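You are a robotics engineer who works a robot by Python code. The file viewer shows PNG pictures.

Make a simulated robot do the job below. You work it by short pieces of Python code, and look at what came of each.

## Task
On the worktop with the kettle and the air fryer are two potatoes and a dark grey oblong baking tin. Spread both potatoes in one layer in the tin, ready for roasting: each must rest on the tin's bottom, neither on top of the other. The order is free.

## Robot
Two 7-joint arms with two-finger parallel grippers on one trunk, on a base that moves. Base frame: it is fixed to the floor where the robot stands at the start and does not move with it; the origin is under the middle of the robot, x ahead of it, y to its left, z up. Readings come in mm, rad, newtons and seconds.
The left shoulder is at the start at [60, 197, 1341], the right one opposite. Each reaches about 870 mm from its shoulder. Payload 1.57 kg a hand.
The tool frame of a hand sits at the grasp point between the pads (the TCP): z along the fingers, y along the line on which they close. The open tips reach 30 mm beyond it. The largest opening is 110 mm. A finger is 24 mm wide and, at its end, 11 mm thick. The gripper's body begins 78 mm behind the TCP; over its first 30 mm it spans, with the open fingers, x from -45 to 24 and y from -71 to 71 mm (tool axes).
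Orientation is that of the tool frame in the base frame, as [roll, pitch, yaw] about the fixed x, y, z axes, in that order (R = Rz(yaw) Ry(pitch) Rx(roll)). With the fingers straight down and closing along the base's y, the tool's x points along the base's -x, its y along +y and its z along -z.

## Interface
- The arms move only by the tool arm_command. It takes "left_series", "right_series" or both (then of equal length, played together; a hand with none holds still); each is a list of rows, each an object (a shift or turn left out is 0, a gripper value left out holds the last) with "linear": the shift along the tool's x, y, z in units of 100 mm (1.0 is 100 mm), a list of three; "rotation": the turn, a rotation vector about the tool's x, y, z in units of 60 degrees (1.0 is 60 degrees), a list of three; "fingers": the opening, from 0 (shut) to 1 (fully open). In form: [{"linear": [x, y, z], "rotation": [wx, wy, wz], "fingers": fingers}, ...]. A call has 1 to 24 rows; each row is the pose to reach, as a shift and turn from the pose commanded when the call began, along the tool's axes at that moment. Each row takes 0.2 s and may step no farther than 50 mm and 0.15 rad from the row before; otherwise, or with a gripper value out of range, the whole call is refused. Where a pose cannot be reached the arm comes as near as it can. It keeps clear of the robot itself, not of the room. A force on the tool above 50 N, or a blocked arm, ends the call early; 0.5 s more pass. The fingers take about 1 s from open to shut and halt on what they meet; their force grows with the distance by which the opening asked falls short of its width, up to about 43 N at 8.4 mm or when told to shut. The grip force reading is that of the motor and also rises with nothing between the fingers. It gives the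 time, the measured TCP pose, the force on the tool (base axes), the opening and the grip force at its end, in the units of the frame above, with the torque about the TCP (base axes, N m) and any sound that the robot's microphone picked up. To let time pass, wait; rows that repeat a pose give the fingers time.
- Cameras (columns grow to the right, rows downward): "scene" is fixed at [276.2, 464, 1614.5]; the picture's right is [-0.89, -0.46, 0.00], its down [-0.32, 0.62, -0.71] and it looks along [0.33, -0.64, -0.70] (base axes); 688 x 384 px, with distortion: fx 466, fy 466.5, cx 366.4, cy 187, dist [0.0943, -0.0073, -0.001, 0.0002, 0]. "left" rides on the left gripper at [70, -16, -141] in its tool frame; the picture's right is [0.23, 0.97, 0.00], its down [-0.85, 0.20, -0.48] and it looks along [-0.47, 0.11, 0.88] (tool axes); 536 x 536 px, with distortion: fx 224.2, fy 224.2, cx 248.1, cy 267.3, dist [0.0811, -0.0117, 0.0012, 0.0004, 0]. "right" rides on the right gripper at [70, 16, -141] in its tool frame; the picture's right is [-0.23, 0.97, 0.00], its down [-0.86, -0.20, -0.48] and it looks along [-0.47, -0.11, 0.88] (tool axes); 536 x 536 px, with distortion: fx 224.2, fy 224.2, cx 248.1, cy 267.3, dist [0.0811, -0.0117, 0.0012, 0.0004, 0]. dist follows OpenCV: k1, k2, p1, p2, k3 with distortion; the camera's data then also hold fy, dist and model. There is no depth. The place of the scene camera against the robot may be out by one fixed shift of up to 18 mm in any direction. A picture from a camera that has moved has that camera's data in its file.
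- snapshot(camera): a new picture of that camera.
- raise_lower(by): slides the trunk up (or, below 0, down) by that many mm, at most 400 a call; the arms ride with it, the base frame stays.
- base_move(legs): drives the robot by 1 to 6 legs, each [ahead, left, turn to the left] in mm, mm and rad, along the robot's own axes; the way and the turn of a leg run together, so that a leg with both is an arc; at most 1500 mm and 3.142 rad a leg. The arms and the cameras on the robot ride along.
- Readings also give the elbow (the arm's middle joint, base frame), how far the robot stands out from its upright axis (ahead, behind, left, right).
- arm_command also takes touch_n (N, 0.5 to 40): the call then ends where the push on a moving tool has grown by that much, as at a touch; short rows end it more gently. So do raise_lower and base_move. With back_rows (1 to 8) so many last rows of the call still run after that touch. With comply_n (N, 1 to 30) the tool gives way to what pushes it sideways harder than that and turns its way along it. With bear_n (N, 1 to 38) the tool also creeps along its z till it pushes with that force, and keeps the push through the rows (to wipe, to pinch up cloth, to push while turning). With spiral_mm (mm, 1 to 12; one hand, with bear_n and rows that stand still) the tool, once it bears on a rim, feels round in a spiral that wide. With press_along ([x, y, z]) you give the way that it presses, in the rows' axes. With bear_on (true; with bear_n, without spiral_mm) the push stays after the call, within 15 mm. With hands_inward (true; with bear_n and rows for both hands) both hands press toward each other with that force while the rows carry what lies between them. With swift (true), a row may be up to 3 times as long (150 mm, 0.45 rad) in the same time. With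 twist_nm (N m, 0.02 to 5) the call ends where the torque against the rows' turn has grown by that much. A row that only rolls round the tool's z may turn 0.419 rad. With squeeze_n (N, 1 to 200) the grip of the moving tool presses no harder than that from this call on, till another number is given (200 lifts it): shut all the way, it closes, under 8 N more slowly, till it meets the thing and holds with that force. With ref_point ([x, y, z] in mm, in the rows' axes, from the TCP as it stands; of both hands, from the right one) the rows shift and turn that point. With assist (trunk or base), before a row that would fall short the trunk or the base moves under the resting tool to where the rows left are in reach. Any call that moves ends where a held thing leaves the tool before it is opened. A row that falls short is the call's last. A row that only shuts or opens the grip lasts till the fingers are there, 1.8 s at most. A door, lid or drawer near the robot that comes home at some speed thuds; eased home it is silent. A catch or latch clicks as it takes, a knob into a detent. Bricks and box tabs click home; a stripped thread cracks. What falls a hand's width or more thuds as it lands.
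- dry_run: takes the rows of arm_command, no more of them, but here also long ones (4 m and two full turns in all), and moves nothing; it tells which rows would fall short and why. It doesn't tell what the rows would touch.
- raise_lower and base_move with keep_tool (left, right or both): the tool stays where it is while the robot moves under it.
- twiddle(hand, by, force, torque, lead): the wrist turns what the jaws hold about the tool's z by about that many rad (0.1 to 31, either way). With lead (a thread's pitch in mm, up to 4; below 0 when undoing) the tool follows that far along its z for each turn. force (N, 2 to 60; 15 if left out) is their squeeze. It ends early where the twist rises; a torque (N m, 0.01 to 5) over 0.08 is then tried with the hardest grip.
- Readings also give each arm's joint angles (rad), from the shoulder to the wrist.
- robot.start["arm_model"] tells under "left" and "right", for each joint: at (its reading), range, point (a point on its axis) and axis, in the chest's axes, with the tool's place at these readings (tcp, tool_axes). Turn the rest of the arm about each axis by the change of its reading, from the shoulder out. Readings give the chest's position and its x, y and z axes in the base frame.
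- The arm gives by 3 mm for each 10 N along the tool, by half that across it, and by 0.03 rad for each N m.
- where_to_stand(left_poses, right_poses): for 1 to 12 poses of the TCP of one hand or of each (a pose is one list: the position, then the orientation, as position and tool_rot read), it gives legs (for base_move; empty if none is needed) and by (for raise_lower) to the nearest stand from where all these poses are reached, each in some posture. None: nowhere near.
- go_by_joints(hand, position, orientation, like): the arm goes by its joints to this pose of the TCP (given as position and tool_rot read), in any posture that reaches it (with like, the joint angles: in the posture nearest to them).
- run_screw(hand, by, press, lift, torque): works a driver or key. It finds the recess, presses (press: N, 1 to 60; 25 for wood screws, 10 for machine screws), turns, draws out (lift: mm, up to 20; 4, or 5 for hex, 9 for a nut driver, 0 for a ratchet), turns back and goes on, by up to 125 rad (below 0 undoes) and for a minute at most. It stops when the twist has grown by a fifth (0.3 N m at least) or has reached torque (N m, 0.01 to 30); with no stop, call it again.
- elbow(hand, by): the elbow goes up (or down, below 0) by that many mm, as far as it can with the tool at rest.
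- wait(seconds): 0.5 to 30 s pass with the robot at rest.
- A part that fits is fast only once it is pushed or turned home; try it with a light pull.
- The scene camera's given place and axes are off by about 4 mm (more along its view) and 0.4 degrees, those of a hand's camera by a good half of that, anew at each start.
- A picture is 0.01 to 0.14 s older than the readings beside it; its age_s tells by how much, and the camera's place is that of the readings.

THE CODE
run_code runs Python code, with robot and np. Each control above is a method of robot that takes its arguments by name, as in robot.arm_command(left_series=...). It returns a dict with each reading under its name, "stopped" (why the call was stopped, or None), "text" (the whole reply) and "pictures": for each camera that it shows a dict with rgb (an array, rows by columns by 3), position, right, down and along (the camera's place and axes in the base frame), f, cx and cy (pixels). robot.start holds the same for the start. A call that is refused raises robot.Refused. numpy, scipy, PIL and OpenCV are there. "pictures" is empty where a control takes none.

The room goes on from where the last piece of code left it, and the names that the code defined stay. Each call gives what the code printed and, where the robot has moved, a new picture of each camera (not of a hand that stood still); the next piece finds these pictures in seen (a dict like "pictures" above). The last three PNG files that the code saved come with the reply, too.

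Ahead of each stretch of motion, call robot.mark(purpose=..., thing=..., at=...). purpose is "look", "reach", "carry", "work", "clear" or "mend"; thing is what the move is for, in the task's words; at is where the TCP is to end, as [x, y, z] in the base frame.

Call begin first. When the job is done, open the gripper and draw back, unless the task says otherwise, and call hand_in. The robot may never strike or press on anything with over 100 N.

Request:
begin()

```text
The code runs in /workdir/runs/start0.
clock: 0.0
left_position: [543.5, 261.2, 1221.5]
left_tool_rot: [3.14, -0.002, 3.141]
left_ft_force: [-0.3, -0.7, -0.1]
left_torque: [-0.01, 0.03, 0.0]
left_grip_width: 109.8
left_grip_force: 0.0
left_joint angles: [0.042, 0.569, -0.129, 1.503, 0.079, 1.073, -0.188]
left_elbow: [256.0, 209.1, 1584.6]
right_position: [417.5, -170.6, 1162.8]
right_tool_rot: [-3.139, -0.002, -3.141]
right_ft_force: [0.1, -0.2, -0.2]
right_torque: [0.01, -0.03, -0.01]
right_grip_width: 110.2
right_grip_force: 0.1
right_joint angles: [-0.054, 0.319, 0.024, 2.136, -0.014, 0.686, 0.087]
right_elbow: [192.1, -188.3, 1625.6]
trunk travel left (down, up): [-836.0, 154.0]
robot x, y, heading: [1.6, -2.6, 0.003]
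stands out: [590.0, 289.0, 332.0, 267.0]
chest position: [2.3, 0.7, 1339.6]
chest axes: [[1.0, 0.0, -0.0023], [0.0, 1.0, -0.0003], [0.0023, 0.0003, 1.0]]
at 0 s; pictures: scene, right, left
```

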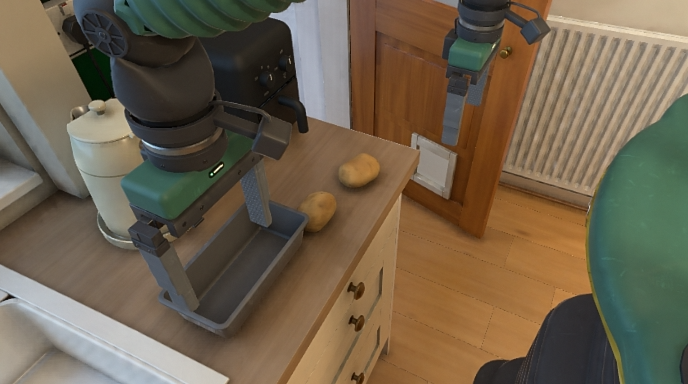

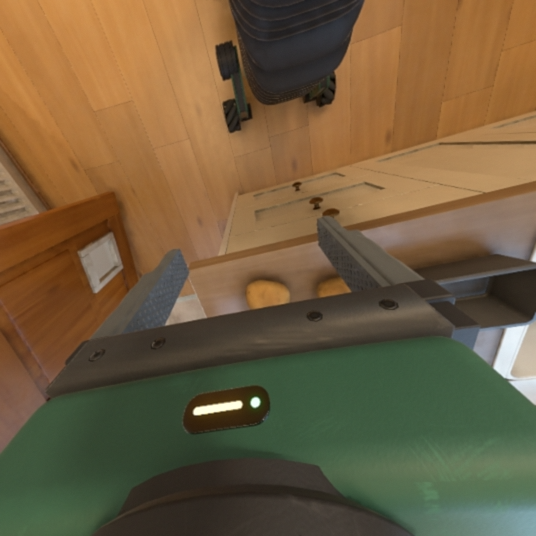

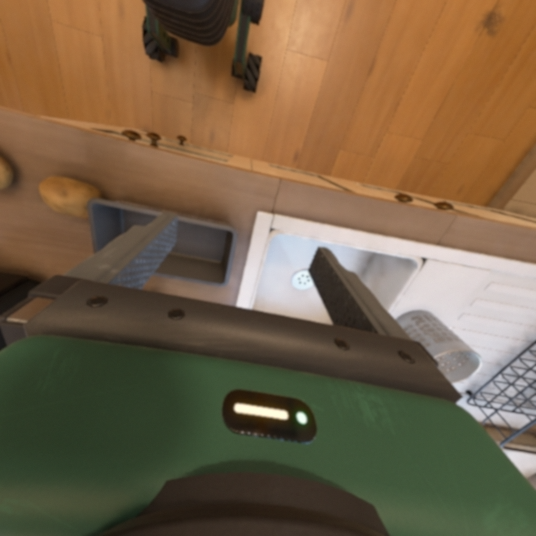

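```python
import cv2
from PIL import Image
S=robot.start
print(S.keys())
for k,p in S['pictures'].items():
    print(k,{a:b for a,b in p.items() if a!='rgb'})
print(S['arm_model'])
def crop(p,x0,y0,x1,y1,s,name):
    im=Image.fromarray(p['rgb'][y0:y1,x0:x1]).resize(((x1-x0)*s,(y1-y0)*s),Image.BICUBIC)
    im.save(name)
P=S['pictures']
crop(P['scene'],140,120,440,350,4,'a.png')
crop(P['left'],0,120,270,330,4,'b.png')
crop(P['right'],180,200,536,350,3,'c.png')
```

```text
dict_keys(['stopped', 'text', 'clock', 'left_position', 'left_tool_rot', 'left_ft_force', 'left_torque', 'left_grip_width', 'left_grip_force', 'left_joint angles', 'left_elbow', 'right_position', 'right_tool_rot', 'right_ft_force', 'right_torque', 'right_grip_width', 'right_grip_force', 'right_joint angles', 'right_elbow', 'trunk travel left (down, up)', 'robot x, y, heading', 'stands out', 'chest position', 'chest axes', 'pictures', 'arm_model'])
scene {'position': array([ 276.2,  464. , 1614.5]), 'right': array([-0.8894, -0.4571,  0.    ]), 'down': array([-0.3201,  0.6228, -0.7139]), 'along': array([ 0.3263, -0.635 , -0.7002]), 'f': 466.0, 'cx': 366.4, 'cy': 187.0, 'fy': 466.5, 'dist': array([ 0.0943, -0.0073, -0.001 ,  0.0002,  0.    ]), 'model': 'radial', 'age_s': 0.096}
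right {'position': array([ 347. , -155. , 1305.8]), 'right': array([ 0.2272,  0.9738, -0.0024]), 'down': array([ 0.8554, -0.1984,  0.4784]), 'along': array([ 0.4654, -0.1107, -0.8781]), 'f': 224.2, 'cx': 248.1, 'cy': 267.3, 'fy': 224.2, 'dist': array([ 0.0811, -0.0117,  0.0012,  0.0004,  0.    ]), 'model': 'radial', 'age_s': 0.049}
left {'position': array([ 473.3,  245.1, 1361.9]), 'right': array([-2.268e-01,  9.739e-01,  5.000e-04]), 'down': array([0.8556, 0.199 , 0.4779]), 'along': array([ 0.4653,  0.1088, -0.8784]), 'f': 224.2, 'cx': 248.1, 'cy': 267.3, 'fy': 224.2, 'dist': array([ 0.0811, -0.0117,  0.0012,  0.0004,  0.    ]), 'model': 'radial', 'age_s': 0.049}
{'left': {'at': [0.04154, 0.56968, -0.12881, 1.50308, 0.07924, 1.07268, -0.1878], 'range': [[-2.25147, 2.25147], [-0.31416, 2.70526], [-2.56563, 2.56563], [0.03491, 2.56563], [-2.86234, 2.86234], [-2.00713, 2.00713], [-3.00197, 3.00197]], 'point': [[57.1, 196.9, -98.8], [56.9, 196.8, 1.2], [106.9, 198.9, 79.7], [253.1, 209.5, 244.2], [355.7, 226.1, 228.4], [537.7, 260.7, 128.5], [537.9, 260.7, 58.5]], 'axis': [[-0.0023, -0.0003, 1.0], [-0.0414, 0.9991, 0.0002], [-0.5369, -0.0221, -0.8434], [-0.1493, 0.9864, 0.0691], [-0.8647, -0.1641, 0.4746], [-0.1867, 0.9824, -0.0005], [-0.0036, -0.0002, 1.0]], 'slides': [False, False, False, False, False, False, False], 'tcp': [538.5, 260.7, -114.5], 'tool_axes': [[-1.0, 0.0, -0.0036], [0.0, 1.0, 0.0002], [0.0036, 0.0002, -1.0]]}, 'right': {'at': [-0.05358, 0.31905, 0.02478, 2.13576, -0.01379, 0.68557, 0.08762], 'range': [[-2.25147, 2.25147], [-0.31416, 2.70526], [-2.56563, 2.56563], [0.03491, 2.56563], [-2.86234, 2.86234], [-2.00713, 2.00713], [-3.00197, 3.00197]], 'point': [[57.1, -197.5, -99.0], [56.9, -197.6, 1.0], [85.9, -196.0, 89.6], [187.1, -189.7, 285.2], [277.1, -182.4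, 231.3], [410.4, -170.8, 69.0], [410.7, -170.8, -1.0]], 'axis': [[0.0023, 0.0003, -1.0], [-0.0535, 0.9986, 0.0001], [0.3109, 0.0165, 0.9503], [-0.0769, 0.997, 0.0078], [0.6336, 0.055, -0.7717], [-0.0875, 0.9962, -0.0009], [0.0039, -0.0006, -1.0]], 'slides': [False, False, False, False, False, False, False], 'tcp': [411.4, -170.9, -174.0], 'tool_axes': [[-1.0, 0.0, -0.0039], [0.0, 1.0, -0.0006], [0.0039, -0.0006, -1.0]]}}
at 0 s; pictures: a.png, b.png, c.png
```

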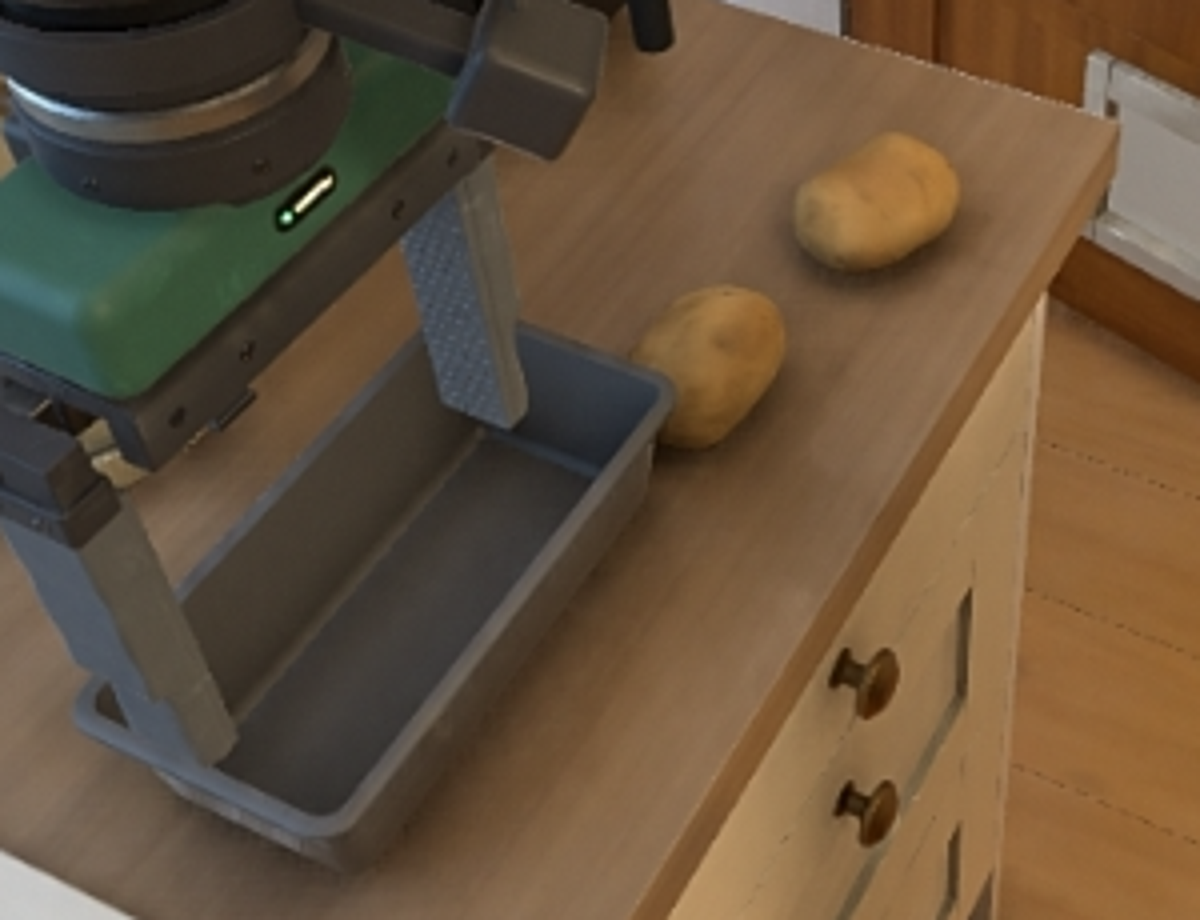

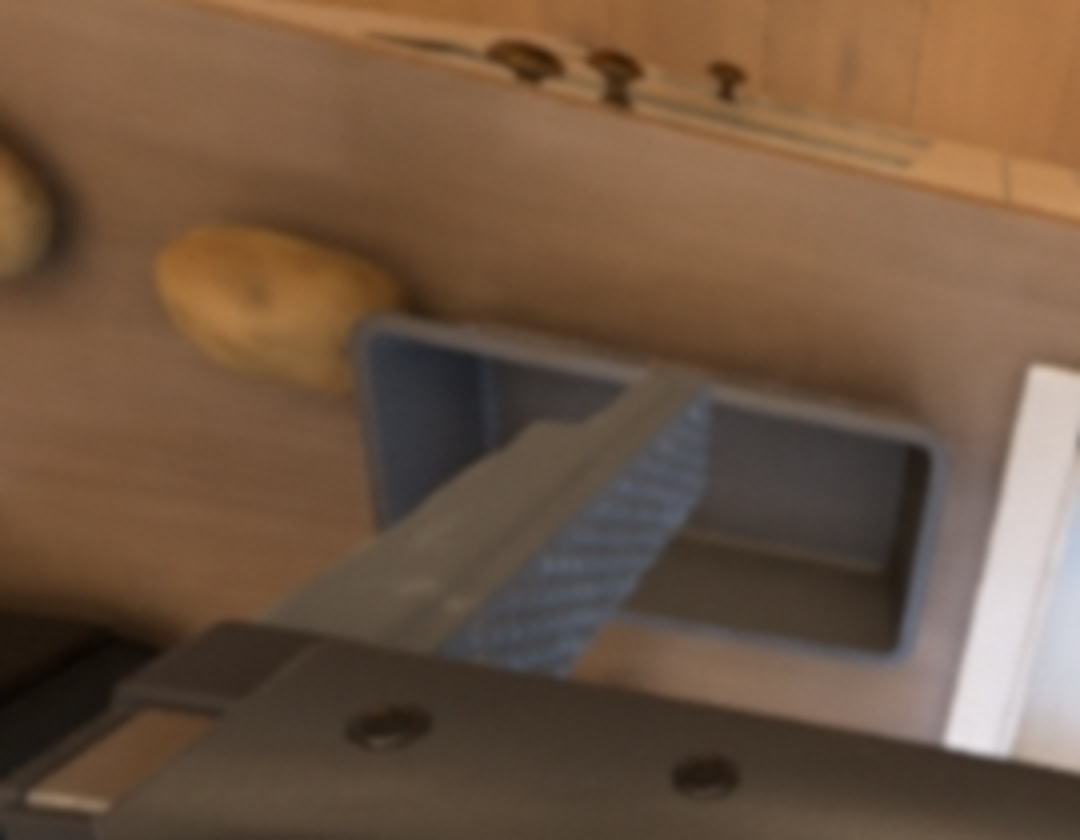

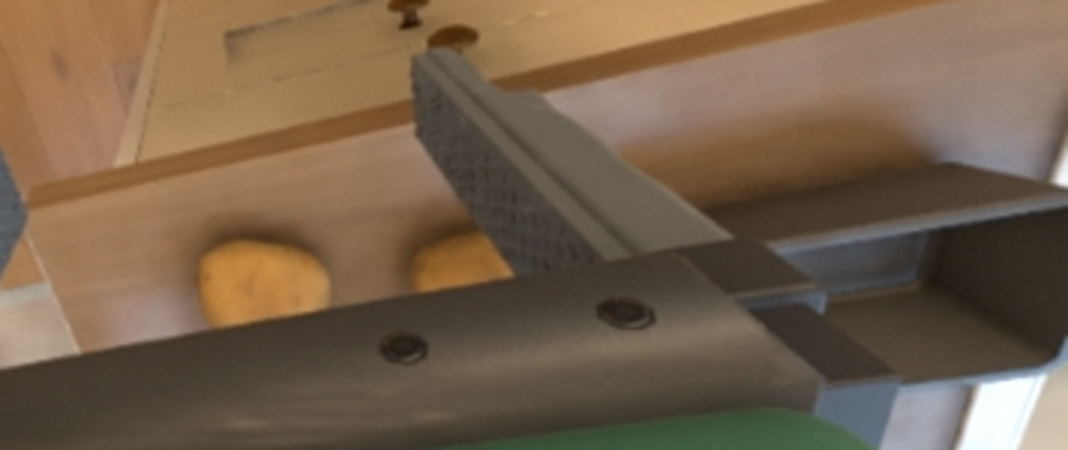

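```python
def Kof(p): return np.array([[p['f'],0,p['cx']],[0,p.get('fy',p['f']),p['cy']],[0,0,1.]])
def Rof(p): return np.array([p['right'],p['down'],p['along']],float)
def ray(p,u,v):
    n=cv2.undistortPointsIter(np.array([[[u,v]]],float),Kof(p),np.array(p['dist'],float),None,None,(3,100,1e-9))[0,0]
    d=Rof(p).T@np.array([n[0],n[1],1]); return np.array(p['position'],float),d/np.linalg.norm(d)
def proj(p,X):
    X=np.atleast_2d(np.array(X,float)); c=(X-p['position'])@Rof(p).T
    return cv2.projectPoints(c,np.zeros(3),np.zeros(3),Kof(p),np.array(p['dist'],float))[0][:,0]
def tri(*obs):
    A=np.zeros((3,3));b=np.zeros(3);rs=[ray(*o) for o in obs]
    for o,d in rs:
        M=np.eye(3)-np.outer(d,d);A+=M;b+=M@o
    X=np.linalg.solve(A,b)
    return X.round(1),[round(float(np.linalg.norm(np.cross(X-o,d))),1) for o,d in rs]
def onz(p,u,v,z):
    o,d=ray(p,u,v);return (o+d*(z-o[2])/d[2]).round(1)
sc,L,R=P['scene'],P['left'],P['right']
print('tin NR',tri((sc,307.5,215.8),(L,90.7,200.3)))
print('tin NL',tri((sc,222.5,329),(L,235.3,229.8)))
print('tin FL',tri((sc,158.6,298.8),(L,226.5,285)))
print('pot1',tri((sc,317,211.5),(L,70,197)))
print('pot2',tri((sc,359,170),(R,267.3,296)))
print('corner',tri((sc,419,150),(R,188.5,269)))
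print('knob',tri((sc,359,290.3),(R,330.5,212.5),(L,131,134)))
print('sink corner',tri((sc,229,379),(L,257.5,211)))
```

```text
tin NR (array([ 575.8,   78.2, 1081.9]), [0.2, 0.2])
tin NL (array([ 604.1,  255.4, 1004.7]), [6.1, 6.1])
tin FL (array([ 719.3,  259.6, 1001.4]), [7.0, 7.0])
pot1 (array([ 599.9,   17.8, 1022.6]), [1.5, 1.5])
pot2 (array([ 620.1, -180. ,  941.6]), [6.9, 6.9])
corner (array([ 536.2, -318.7,  924.9]), [8.8, 8.8])
knob (array([524.9,  -2.8, 793.3]), [9.2, 3.1, 8.1])
sink corner (array([580., 290., 942.]), [5.5, 5.5])
at 0 s; pictures: none, as the robot has not moved
```

```python
def snap(cam,n=4):
    ims=[]
    for i in range(n):
        r=robot.snapshot(camera=cam);p=r['pictures'][cam];ims.append(p['rgb'].astype(float))
    p=dict(p);p['rgb']=np.mean(ims,0).round().astype(np.uint8);return p
from PIL import ImageDraw
def gcrop(p,x0,y0,x1,y1,s,name,step=10,pts=None,gain=1.0):
    a=np.clip(p['rgb'][y0:y1,x0:x1].astype(float)*gain,0,255).astype(np.uint8)
    im=Image.fromarray(a).resize(((x1-x0)*s,(y1-y0)*s),Image.BICUBIC);d=ImageDraw.Draw(im)
    for x in range((x0//step+1)*step,x1,step):
        X=(x-x0+.5)*s;d.line([X,0,X,8],fill='yellow');d.text((X-8,10),str(x),fill='yellow')
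    for y in range((y0//step+1)*step,y1,step):
        Y=(y-y0+.5)*s;d.line([0,Y,8,Y],fill='yellow');d.text((10,Y-5),str(y),fill='yellow')
    if pts is not None:
        for u,v in pts:
            X=(u-x0+.5)*s;Y=(v-y0+.5)*s;d.ellipse([X-2,Y-2,X+2,Y+2],fill='red')
    im.save(name)
sc,L,R=snap('scene'),snap('left'),snap('right')
gcrop(R,400,170,536,400,6,'a.png',gain=1.2)
gcrop(R,170,160,400,330,5,'b.png')
gcrop(sc,280,130,460,384,5,'c.png')
```

```text
at 0 s; pictures: a.png, b.png, c.png
```

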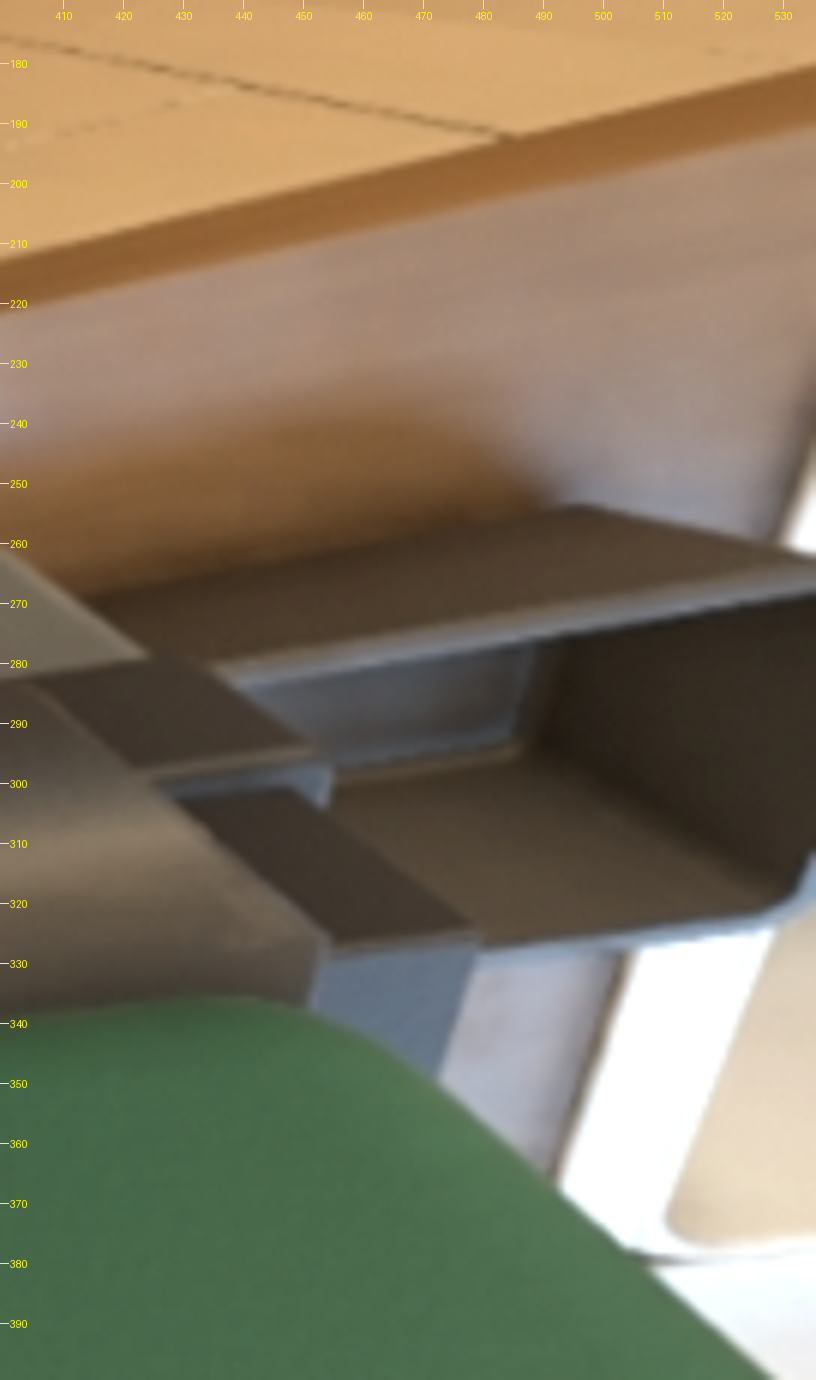

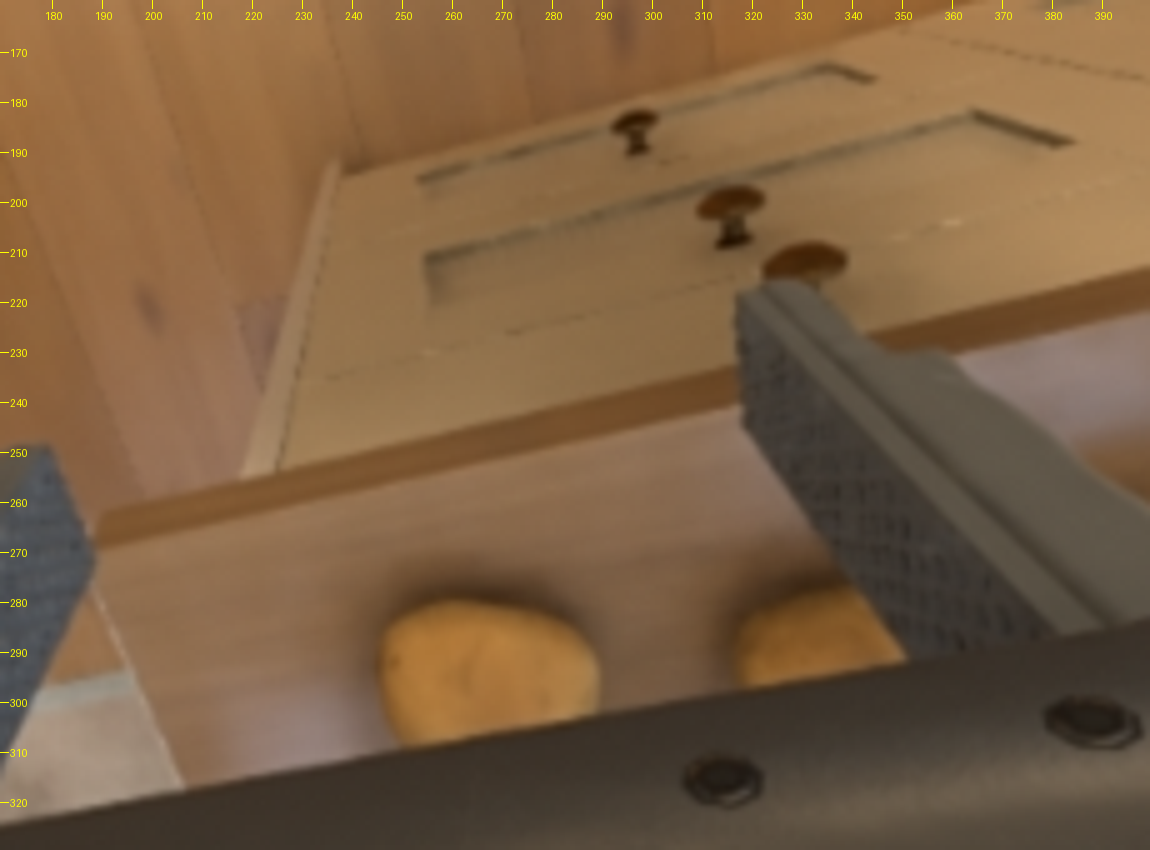

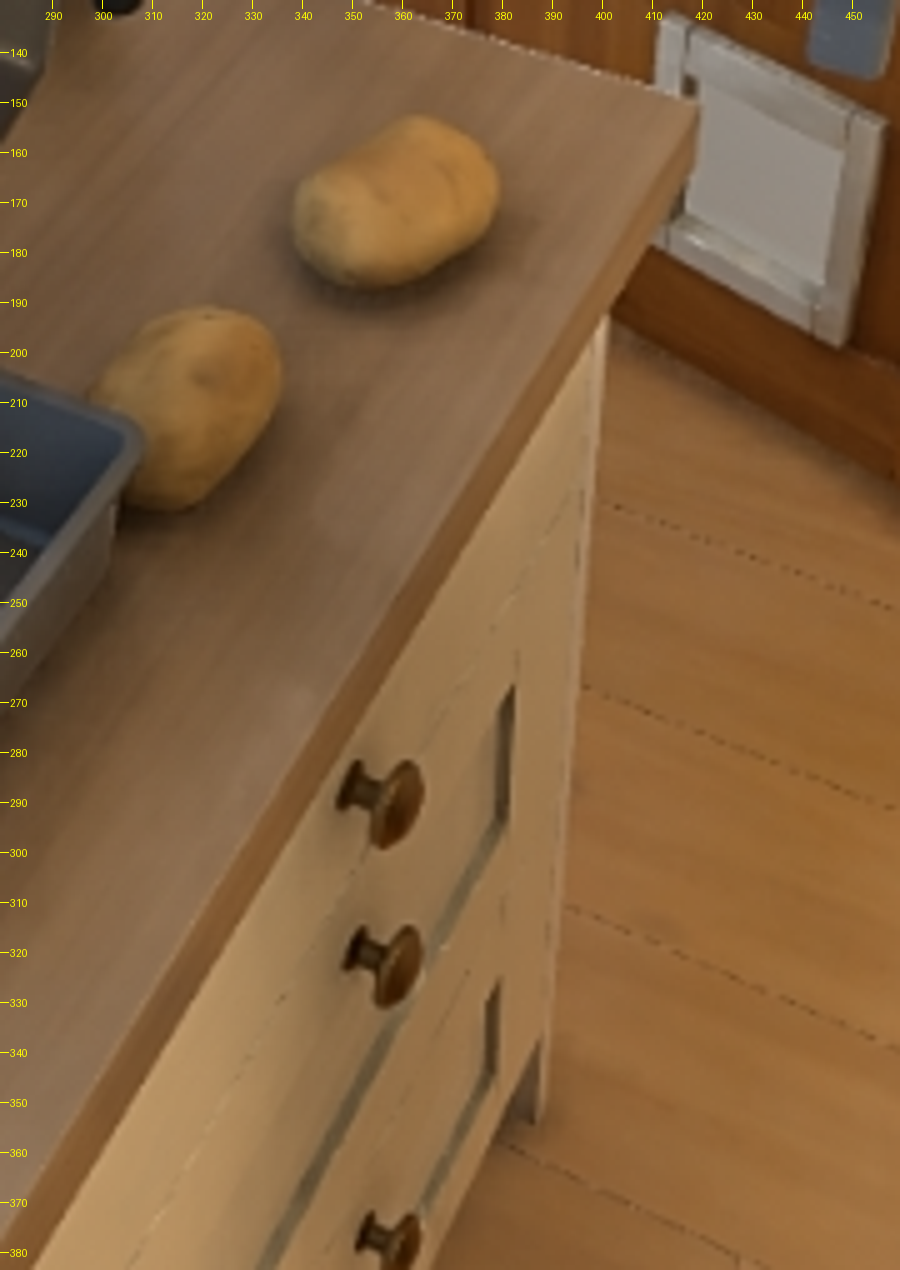

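```python
gcrop(L,0,110,290,320,5,'a.png',gain=1.2)
gcrop(sc,130,180,340,384,6,'b.png',gain=1.4)
gcrop(sc,420,30,520,160,8,'c.png',gain=1.4)
```

```text
at 0 s; pictures: a.png, b.png, c.png
```

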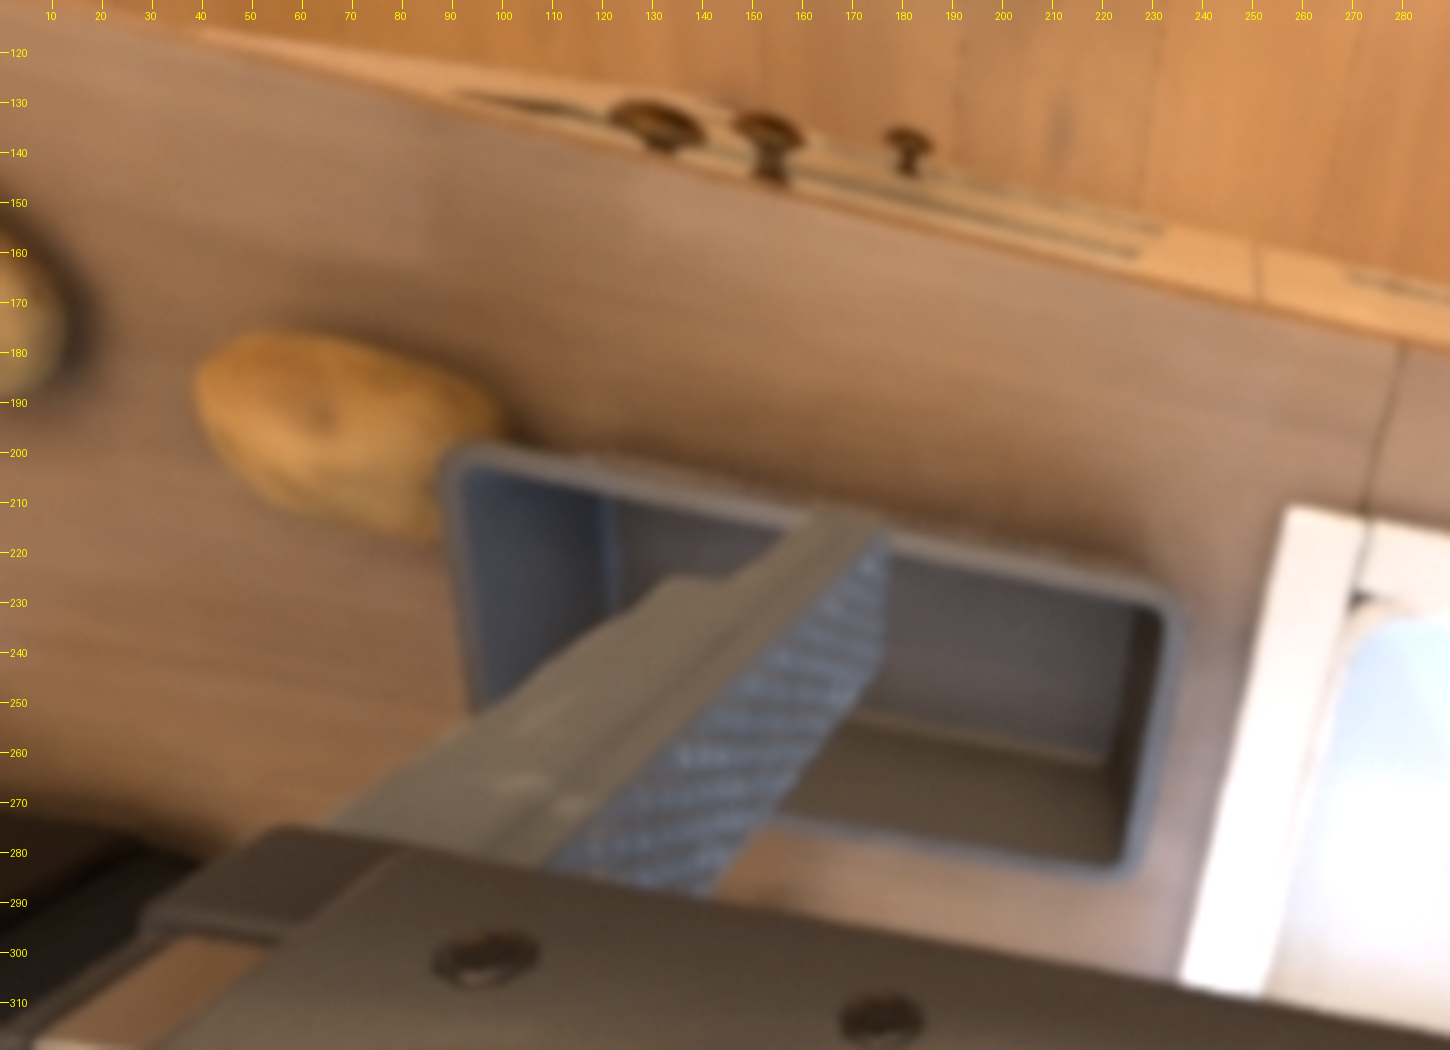

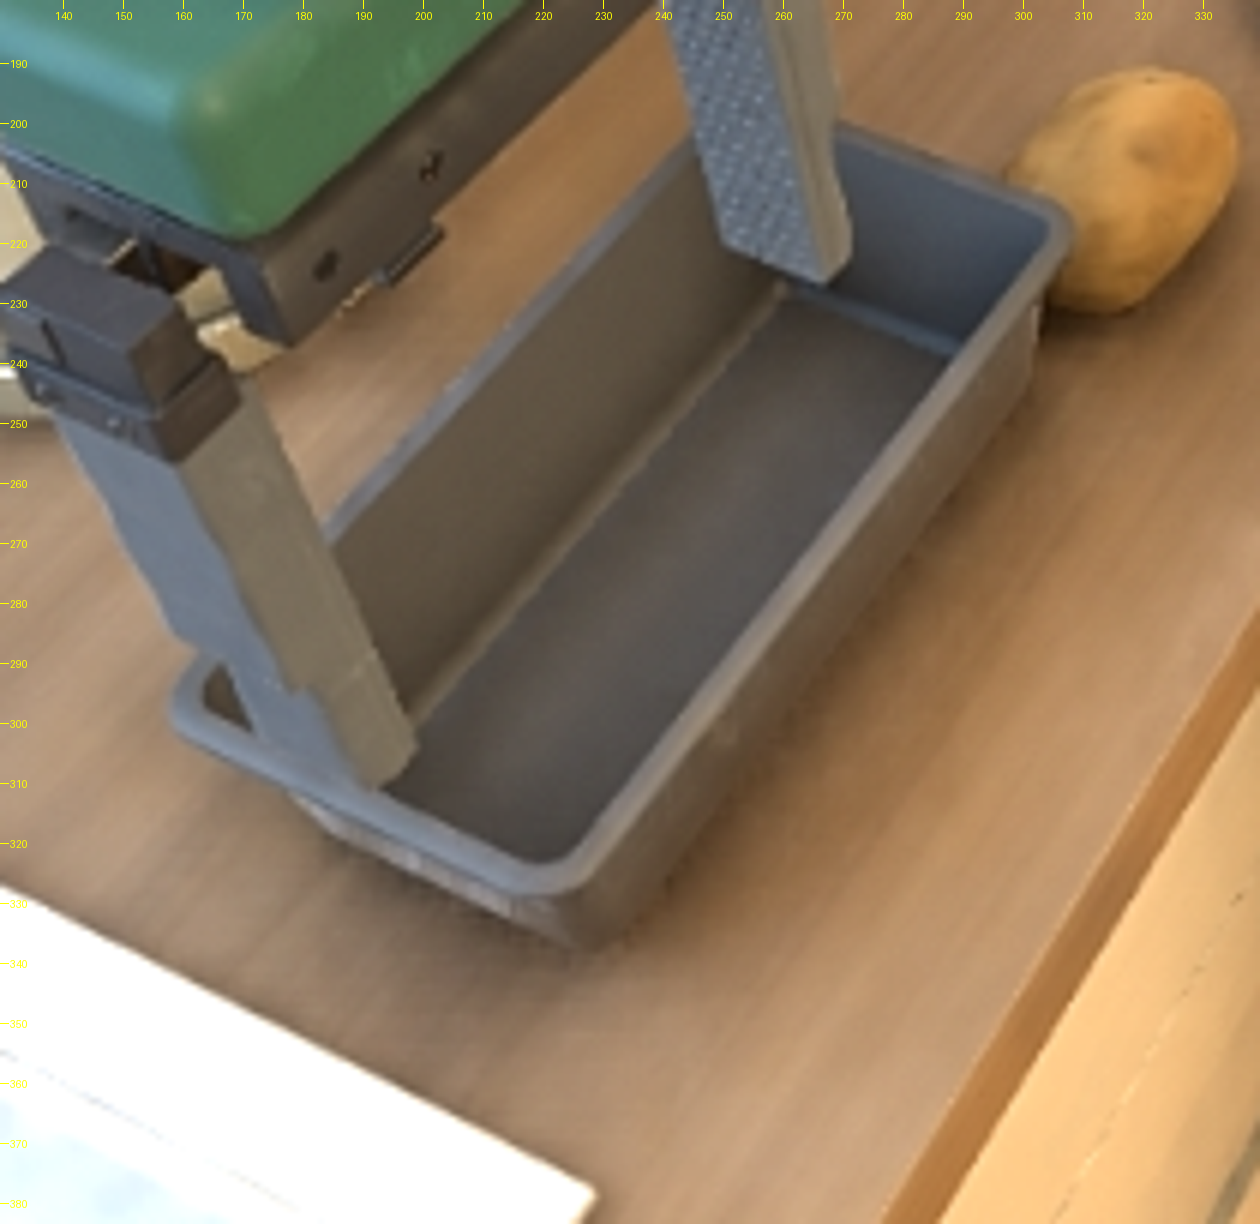

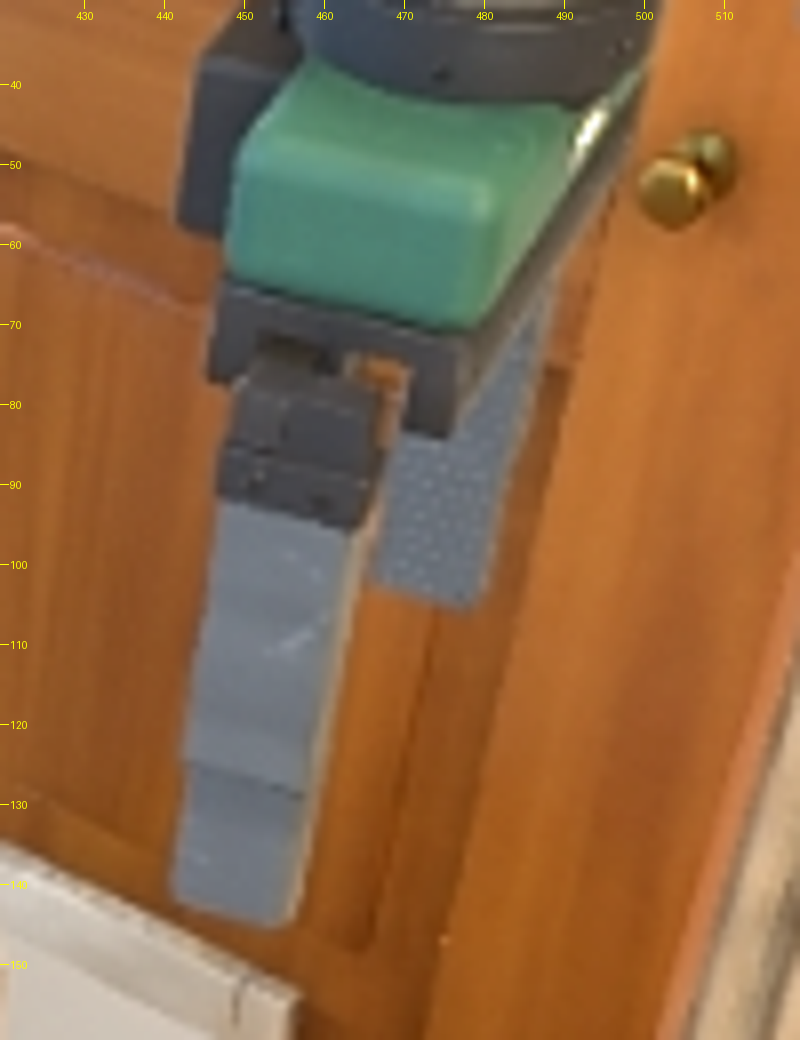

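```python
from scipy.optimize import least_squares
from scipy.spatial.transform import Rotation as Rot
def adj(p,t):
    q=dict(p);Rm=Rot.from_rotvec(t[3:6]).as_matrix()
    q['position']=p['position']+t[:3]
    for k in('right','down','along'):q[k]=Rm@p[k]
    return q
cams0=[sc,L,R]
free={'k1':{0:(359,290.3),1:(131,134.3),2:(330.3,212)},
'k2':{0:(358.9,322.7),1:(153,136),2:(315.6,200.2)},
'k3':{0:(359.8,378.3),1:(181,137.8),2:(296.5,184)},
'cor':{0:(418.7,150),2:(188.3,269.5)},
'sink':{0:(229,378),1:(257,210.5)},
'eye':{0:(319.8,205),1:(63.5,192.3)},
'pan':{0:(380.5,294),2:(254.5,210.8)},
'pan2':{0:(378.3,344),2:(253,195.3)},
'NRi':{0:(304,216.5),1:(93.3,203)},
'NLi':{0:(221.3,323.3),1:(231.3,231.7)},
'FLi':{0:(163.3,296),1:(222.7,281.5),2:(531,319)},
'p2':{0:(358.7,169.7),2:(267.3,296)},
'botFL':{1:(220.5,262),2:(487,294.5)},
}
known=[([543.5,206.3,1191.5],(258.3,223.3)),([417.5,-225.7,1132.8],(472.8,104.5)),([417.5,-105.5,1132.8],(447.8,144.3))]
names=list(free)
X0=np.array([tri(*[(cams0[c],*uv) for c,uv in free[n].items()])[0] for n in names])
def res(x):
    cs=[adj(cams0[i],x[6*i:6*i+6]) for i in range(3)];X=dict(zip(names,x[18:].reshape(-1,3)));r=[]
    for n in names:
        w=0.4 if n in('p2','botFL','FLi') else 1
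        for c,uv in free[n].items(): r+=list(w*(proj(cs[c],X[n])[0]-uv)/0.6)
    for Xk,uv in known: r+=list((proj(cs[0],Xk)[0]-uv)/1.2)
    r+=list(x[:3]/11)+list(x[3:6]/0.005)
    for i in(1,2): r+=list(x[6*i:6*i+3]/2)+list(x[6*i+3:6*i+6]/0.003)
    r+=[(X['NRi'][2]-X['NLi'][2]),(X['FLi'][2]-X['NLi'][2])]
    for a in('k2','k3'): r+=list((X[a][:2]-X['k1'][:2])/2)
    return np.array(r)
s=least_squares(res,np.r_[np.zeros(18),X0.ravel()],x_scale='jac')
np.set_printoptions(suppress=True,precision=4,linewidth=150)
print(s.cost,s.x[:18].reshape(3,6));print(s.fun.round(1))
for n,X in zip(names,s.x[18:].reshape(-1,3)):print(n,X.round(1))
T=s.x[:18].reshape(3,6)
scA,LA,RA=[adj(cams0[i],T[i]) for i in range(3)]
```

```text
7.706068854205201 [[ -3.966    2.6521 -11.0767   0.0006   0.0056  -0.0029]
 [  2.4368   1.1585   0.1093   0.0001  -0.0035   0.0025]
 [  0.0719   0.3293   0.0518   0.       0.0011   0.0018]]
[-0.2 -0.2 -0.   0.1 -0.2 -0.2  0.3 -0.1 -0.   0.3  0.1 -0.3  0.2  0.4 -0.5  0.2  0.4  0.2  0.7  0.6  0.1  0.8 -0.3 -0.  -0.1 -0.3  0.6 -0.6  0.5
  0.2 -0.1 -0.1 -0.  -0.2 -0.2 -0.1 -0.1 -0.3 -0.2  0.7 -0.5  0.1  0.2 -0.4  0.5  0.1 -0.2 -0.1 -0.   0.1 -0.1 -0.4 -0.1 -0.1  0.  -0.1 -0.1  0.2
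  0.  -0.2 -0.2  0.9 -1.  -0.3 -0.2 -0.8 -0.4  0.2 -1.   0.1  1.1 -0.6  1.2  0.6  0.1  0.  -1.2  0.8  0.   0.2  0.   0.   0.4  0.6  0.1  0.1  0.2
 -0.  -0.  -0.2]
k1 [524.4  -2.3 781.9]
k2 [524.9  -2.4 652.9]
k3 [524.4  -2.8 368.3]
cor [ 535.4 -322.8  909.9]
sink [584.7 289.8 914.6]
eye [623.2 -34.8 957.7]
pan [ 554.  -181.3  497.4]
pan2 [ 554.4 -182.3  214. ]
NRi [621.6  21.  979.4]
NLi [616.3 249.  979.3]
FLi [723.7 252.  979.4]
p2 [ 616.3 -178.2  934.1]
botFL [715.3 238.8 916.8]
at 0 s; pictures: none, as the robot has not moved
```

```python
def ortho(p,z,x0=520,x1=860,y0=-330,y1=320,s=2):
    xs=np.arange(x1,x0,-1/s);ys=np.arange(y1,y0,-1/s)
    G=np.stack([*np.meshgrid(xs,ys,indexing='ij'),np.full((len(xs),len(ys)),z)],-1).reshape(-1,3)
    c=(G-p['position'])@Rof(p).T;x=c[:,0]/c[:,2];y=c[:,1]/c[:,2];r2=x*x+y*y;k1,k2,p1,p2,_=p['dist'];f=1+k1*r2+k2*r2*r2
    u=(x*f+2*p1*x*y+p2*(r2+2*x*x))*p['f']+p['cx'];v=(y*f+p1*(r2+2*y*y)+2*p2*x*y)*p['fy']+p['cy']
    u[(r2>4)|(c[:,2]<=0)]=-10
    im=Image.fromarray(cv2.remap(p['rgb'],u.reshape(len(xs),-1).astype('f'),v.reshape(len(xs),-1).astype('f'),cv2.INTER_CUBIC));d=ImageDraw.Draw(im)
    for x in range((x0//20+1)*20,x1,20):
        d.text((2,(x1-x)*s-5),str(x),fill='yellow')
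        for y in range((y0//20+1)*20,y1,20): d.ellipse([(y1-y)*s-1,(x1-x)*s-1,(y1-y)*s+1,(x1-x)*s+1],fill='cyan')
    for y in range((y0//20+1)*20,y1,20): d.text(((y1-y)*s-8,2),str(y),fill='yellow')
    return im
ortho(scA,979).save('a.png');ortho(LA,979).save('b.png')
def c2p(pts,x0,y0,s): return [(x/s+x0-.5,y/s+y0-.5) for x,y in pts]
p1s=c2p([(92,390),(112,355),(140,328),(175,310),(210,306),(250,315),(274,338),(283,375),(272,420),(245,460),(210,492),(175,510),(135,505)],280,130,5)
p1l=c2p([(195,385),(210,350),(250,332),(310,332),(380,346),(440,368),(485,395),(505,425),(430,541),(380,535),(320,518),(260,490),(215,440)],0,110,5)
p1r=c2p([(740,685),(738,650),(755,620),(790,600),(840,588)],170,160,5)
p2s=c2p([(293,215),(305,180),(345,155),(385,127),(420,115),(460,125),(488,152),(499,190),(488,225),(455,255),(415,278),(375,288),(335,278),(305,250)],280,130,5)
p2r=c2p([(400,742),(383,700),(380,655),(395,622),(430,603),(470,600),(520,610),(565,630),(593,660),(599,700)],170,160,5)
p2l=c2p([(5,232),(38,260),(62,300),(64,345),(45,380),(10,397)],0,110,5)
def fit_ell(obs,c0,yaw0,zt=910):
    rays=[ray(p,*uv) for p,pts in obs for uv in pts]
    def f(x):
        M=np.diag(1/x[3:6])@Rot.from_euler('z',x[6]).as_matrix().T;r=[]
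        for o,d in rays:
            a=M@(o-x[:3]);b=M@d;b/=np.linalg.norm(b);r.append((np.linalg.norm(np.cross(a,b))-1)*28)
        r+=[(x[2]-x[5]-zt)/1.5,(x[5]-0.87*x[4])/4]
        return r
    s=least_squares(f,[*c0,40,28,24,yaw0]);return s.x.round(2),round(s.cost,2)
print(fit_ell([(scA,p1s),(LA,p1l),(RA,p1r)],[625,-45,934],1.57))
print(fit_ell([(scA,p2s),(LA,p2l),(RA,p2r)],[616,-178,934],1.2))
gcrop(sc,170,0,400,200,5,'c.png',gain=1.6)
```

```text
(array([634.12, -33.  , 938.78,  49.41,  33.38,  28.67,   1.53]), np.float64(15.04))
(array([ 616.28, -178.9 ,  933.18,   48.51,   35.27,   27.58,    1.19]), np.float64(35.28))
at 0 s; pictures: a.png, b.png, c.png
```

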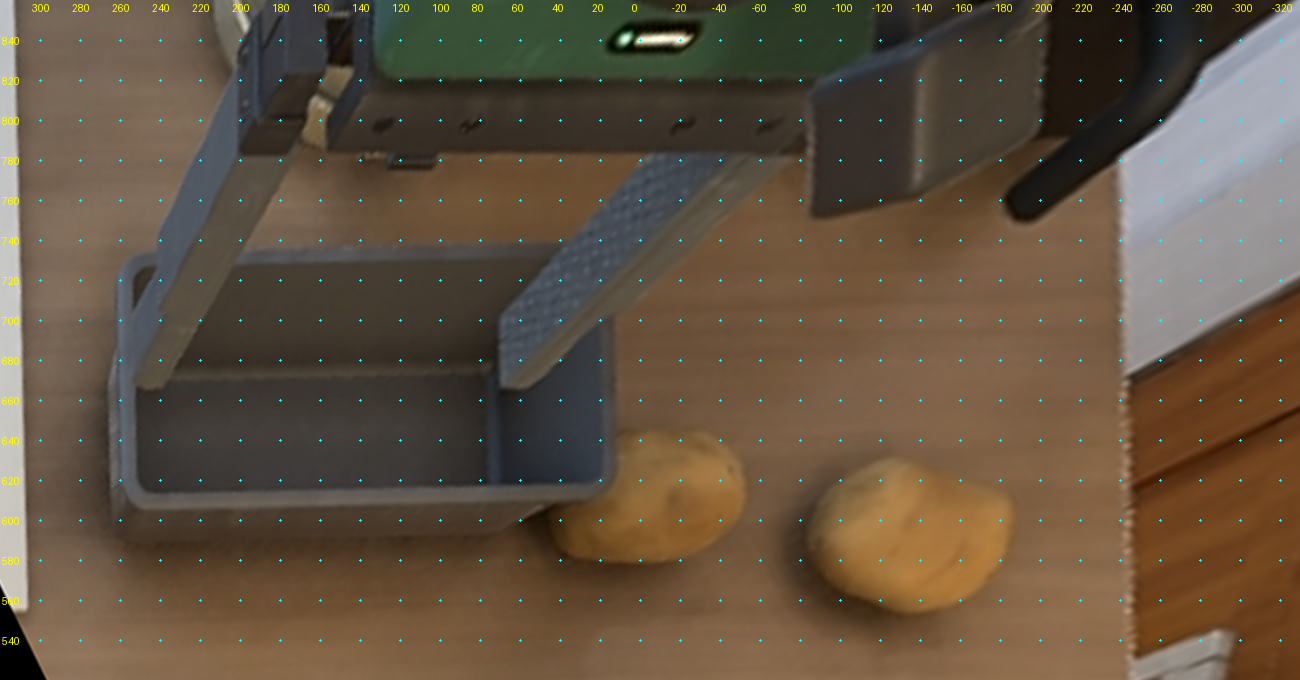

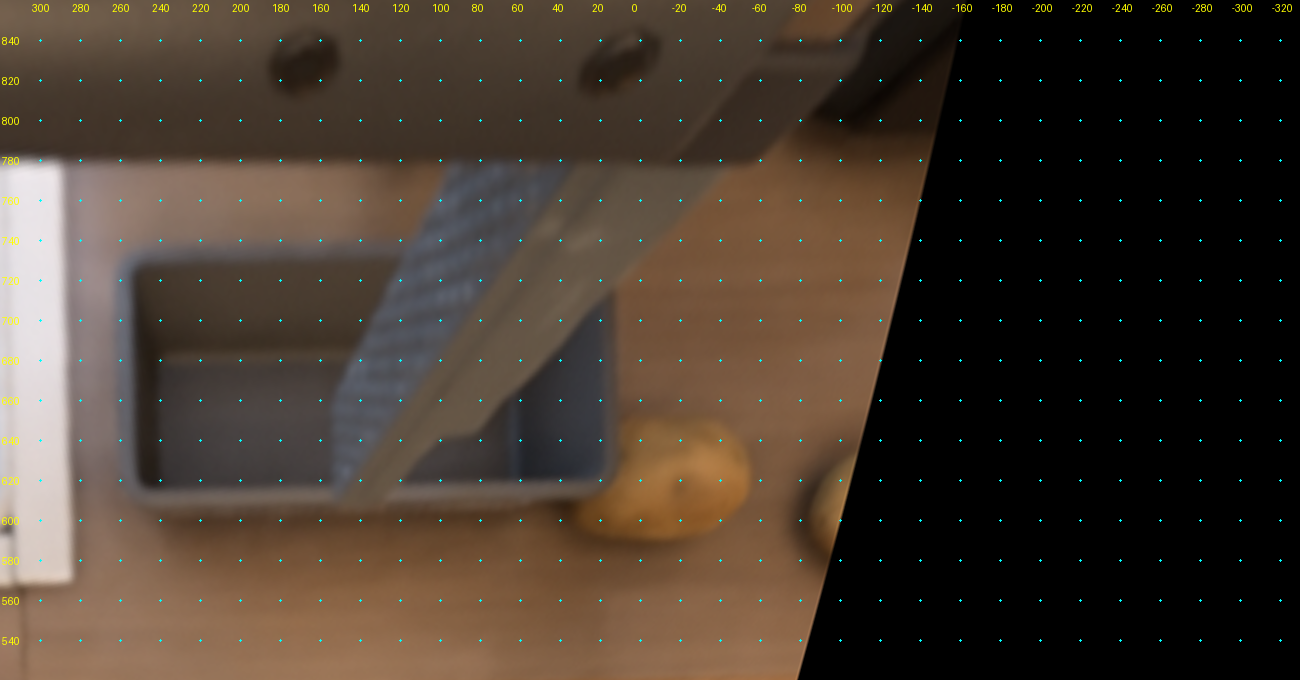

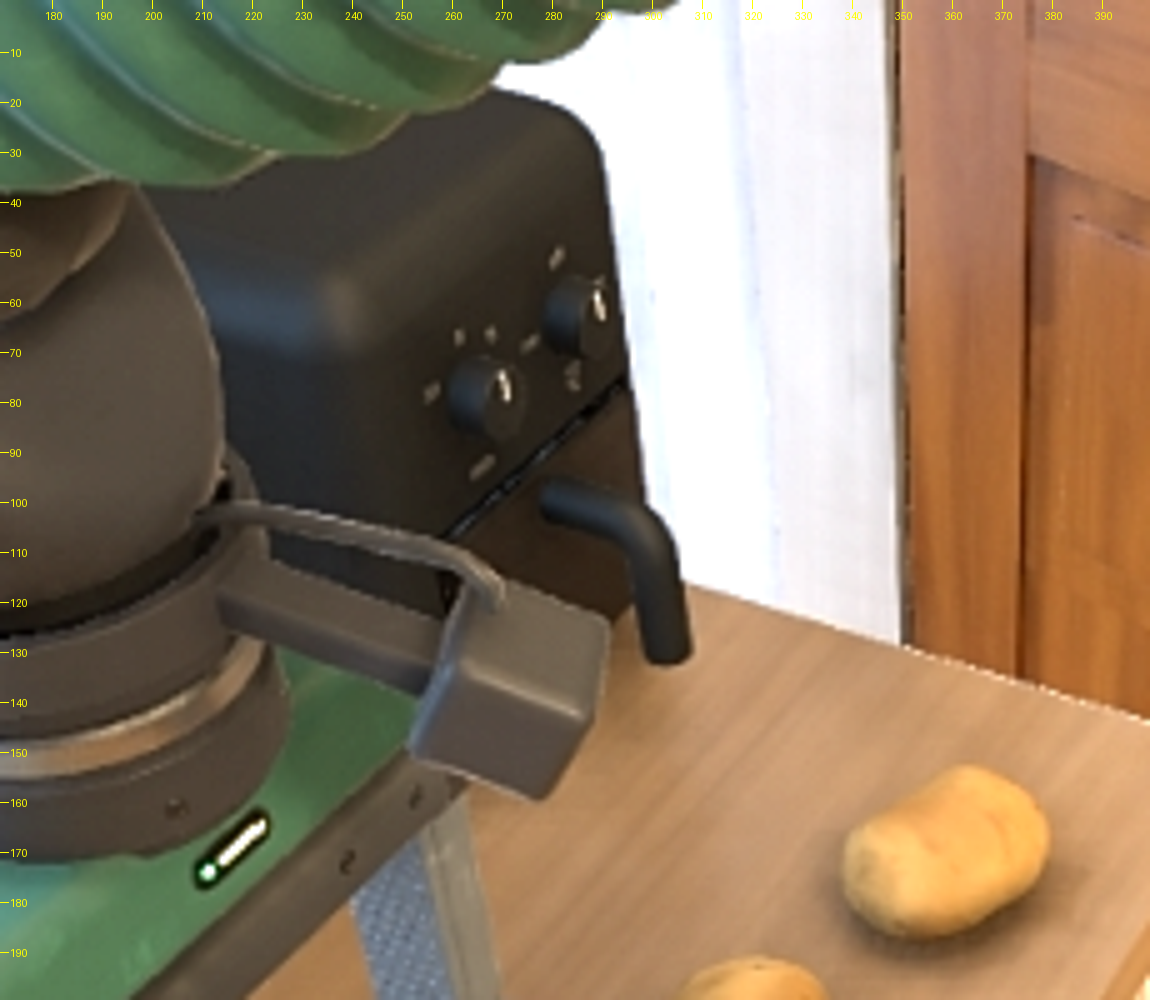

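```python
def Rtool(yaw): return Rot.from_euler('xyz',[np.pi,0,yaw])
poses=[[634,-35,940,np.pi,0,1.57],[673,190,945,np.pi,0,1.59],[673,190,1050,np.pi,0,1.59],[616,-178,940,np.pi,0,1.2],[675,82,945,np.pi,0,1.59]]
r=robot.where_to_stand(right_poses=poses);print(r['text'])
p0=np.array(S['right_position']);R0=Rot.from_euler('xyz',S['right_tool_rot'])
def row(p0,R0,p,Rr,f=None):
    d={'linear':(R0.inv().apply(np.array(p,float)-p0)/100).tolist(),'rotation':((R0.inv()*Rr).as_rotvec()/(np.pi/3)).tolist()}
    if f is not None:d['fingers']=float(f)
    return d
for sh in([120,100],[120,170]):
    o=np.array([*sh,0])
    seq=[([634,-35,1050],1.57),([634,-35,940],1.57),([634,-35,1050],1.57),([673,190,1050],1.59),([673,190,940],1.59),([673,190,1050],1.59),([616,-178,1050],1.2),([616,-178,940],1.2),([616,-178,1050],1.2),([675,82,1050],1.59),([675,82,940],1.59)]
    print(sh,robot.dry_run(right_series=[row(p0,R0,np.array(p)-o,Rtool(y)) for p,y in seq])['text'])
print('wheels',onz(RA,235,131,60),onz(RA,322,106,60),onz(LA,250,91,60),onz(LA,158,61,60))
print('fryer',onz(scA,296,121,910),onz(LA,45,280,910),onz(LA,20,274,910),'kettle',onz(scA,135,249,910),onz(scA,198,223,920))
```

```text
legs: [[225.0, 150.0, 0.0]]
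by: 0.0
[120, 100] every row is in reach
[120, 170] every row is in reach
wheels [ 287.  -206.9   60. ] [289.3 189.7  60. ] [287.8 210.2  60. ] [ 288.6 -189.9   60. ]
fryer [ 847.2 -286.8  910. ] [ 853.1 -134.4  910. ] [ 847.7 -180.8  910. ] kettle [890.6 176.5 910. ] [825.4  83.2 920. ]
at 0 s; pictures: scene
```

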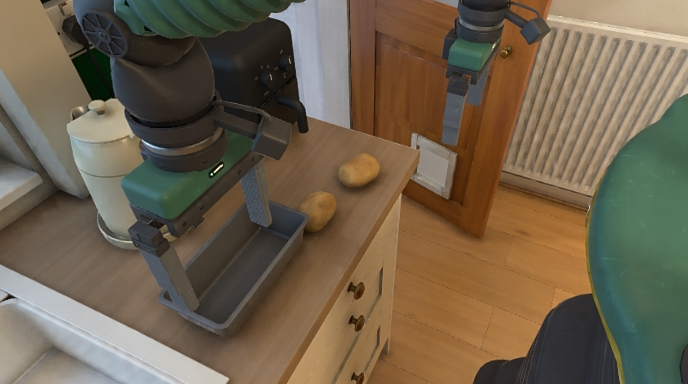

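```python
robot.mark(purpose="reach",thing="potato beside the baking tin",at=[634,-35,940])
r=robot.base_move(legs=[[125,160,0]]);print(r['text'])
```

```text
clock: 2.2
left_position: [669.5, 417.0, 1221.1]
left_tool_rot: [-3.141, -0.004, -3.14]
left_ft_force: [-0.4, 0.1, 0.0]
left_torque: [-0.02, -0.04, 0.03]
left_grip_width: 109.8
left_grip_force: 0.1
left_joint angles: [0.042, 0.571, -0.129, 1.503, 0.08, 1.073, -0.188]
left_elbow: [379.7, 362.7, 1581.9]
right_position: [541.7, -13.0, 1163.3]
right_tool_rot: [-3.137, -0.004, -3.139]
right_ft_force: [0.4, 0.5, -0.6]
right_torque: [0.02, -0.01, 0.04]
right_grip_width: 110.2
right_grip_force: 0.0
right_joint angles: [-0.054, 0.319, 0.024, 2.135, -0.014, 0.686, 0.089]
right_elbow: [318.6, -33.2, 1625.0]
trunk travel left (down, up): [-836.0, 154.0]
robot x, y, heading: [125.0, 152.1, 0.005]
stands out: [590.0, 308.0, 334.0, 285.0]
chest position: [127.5, 155.2, 1340.8]
chest axes: [[1.0, 0.0014, -0.0025], [-0.0014, 1.0, -0.0014], [0.0025, 0.0014, 1.0]]
at 2 s; pictures: scene, right, left
```

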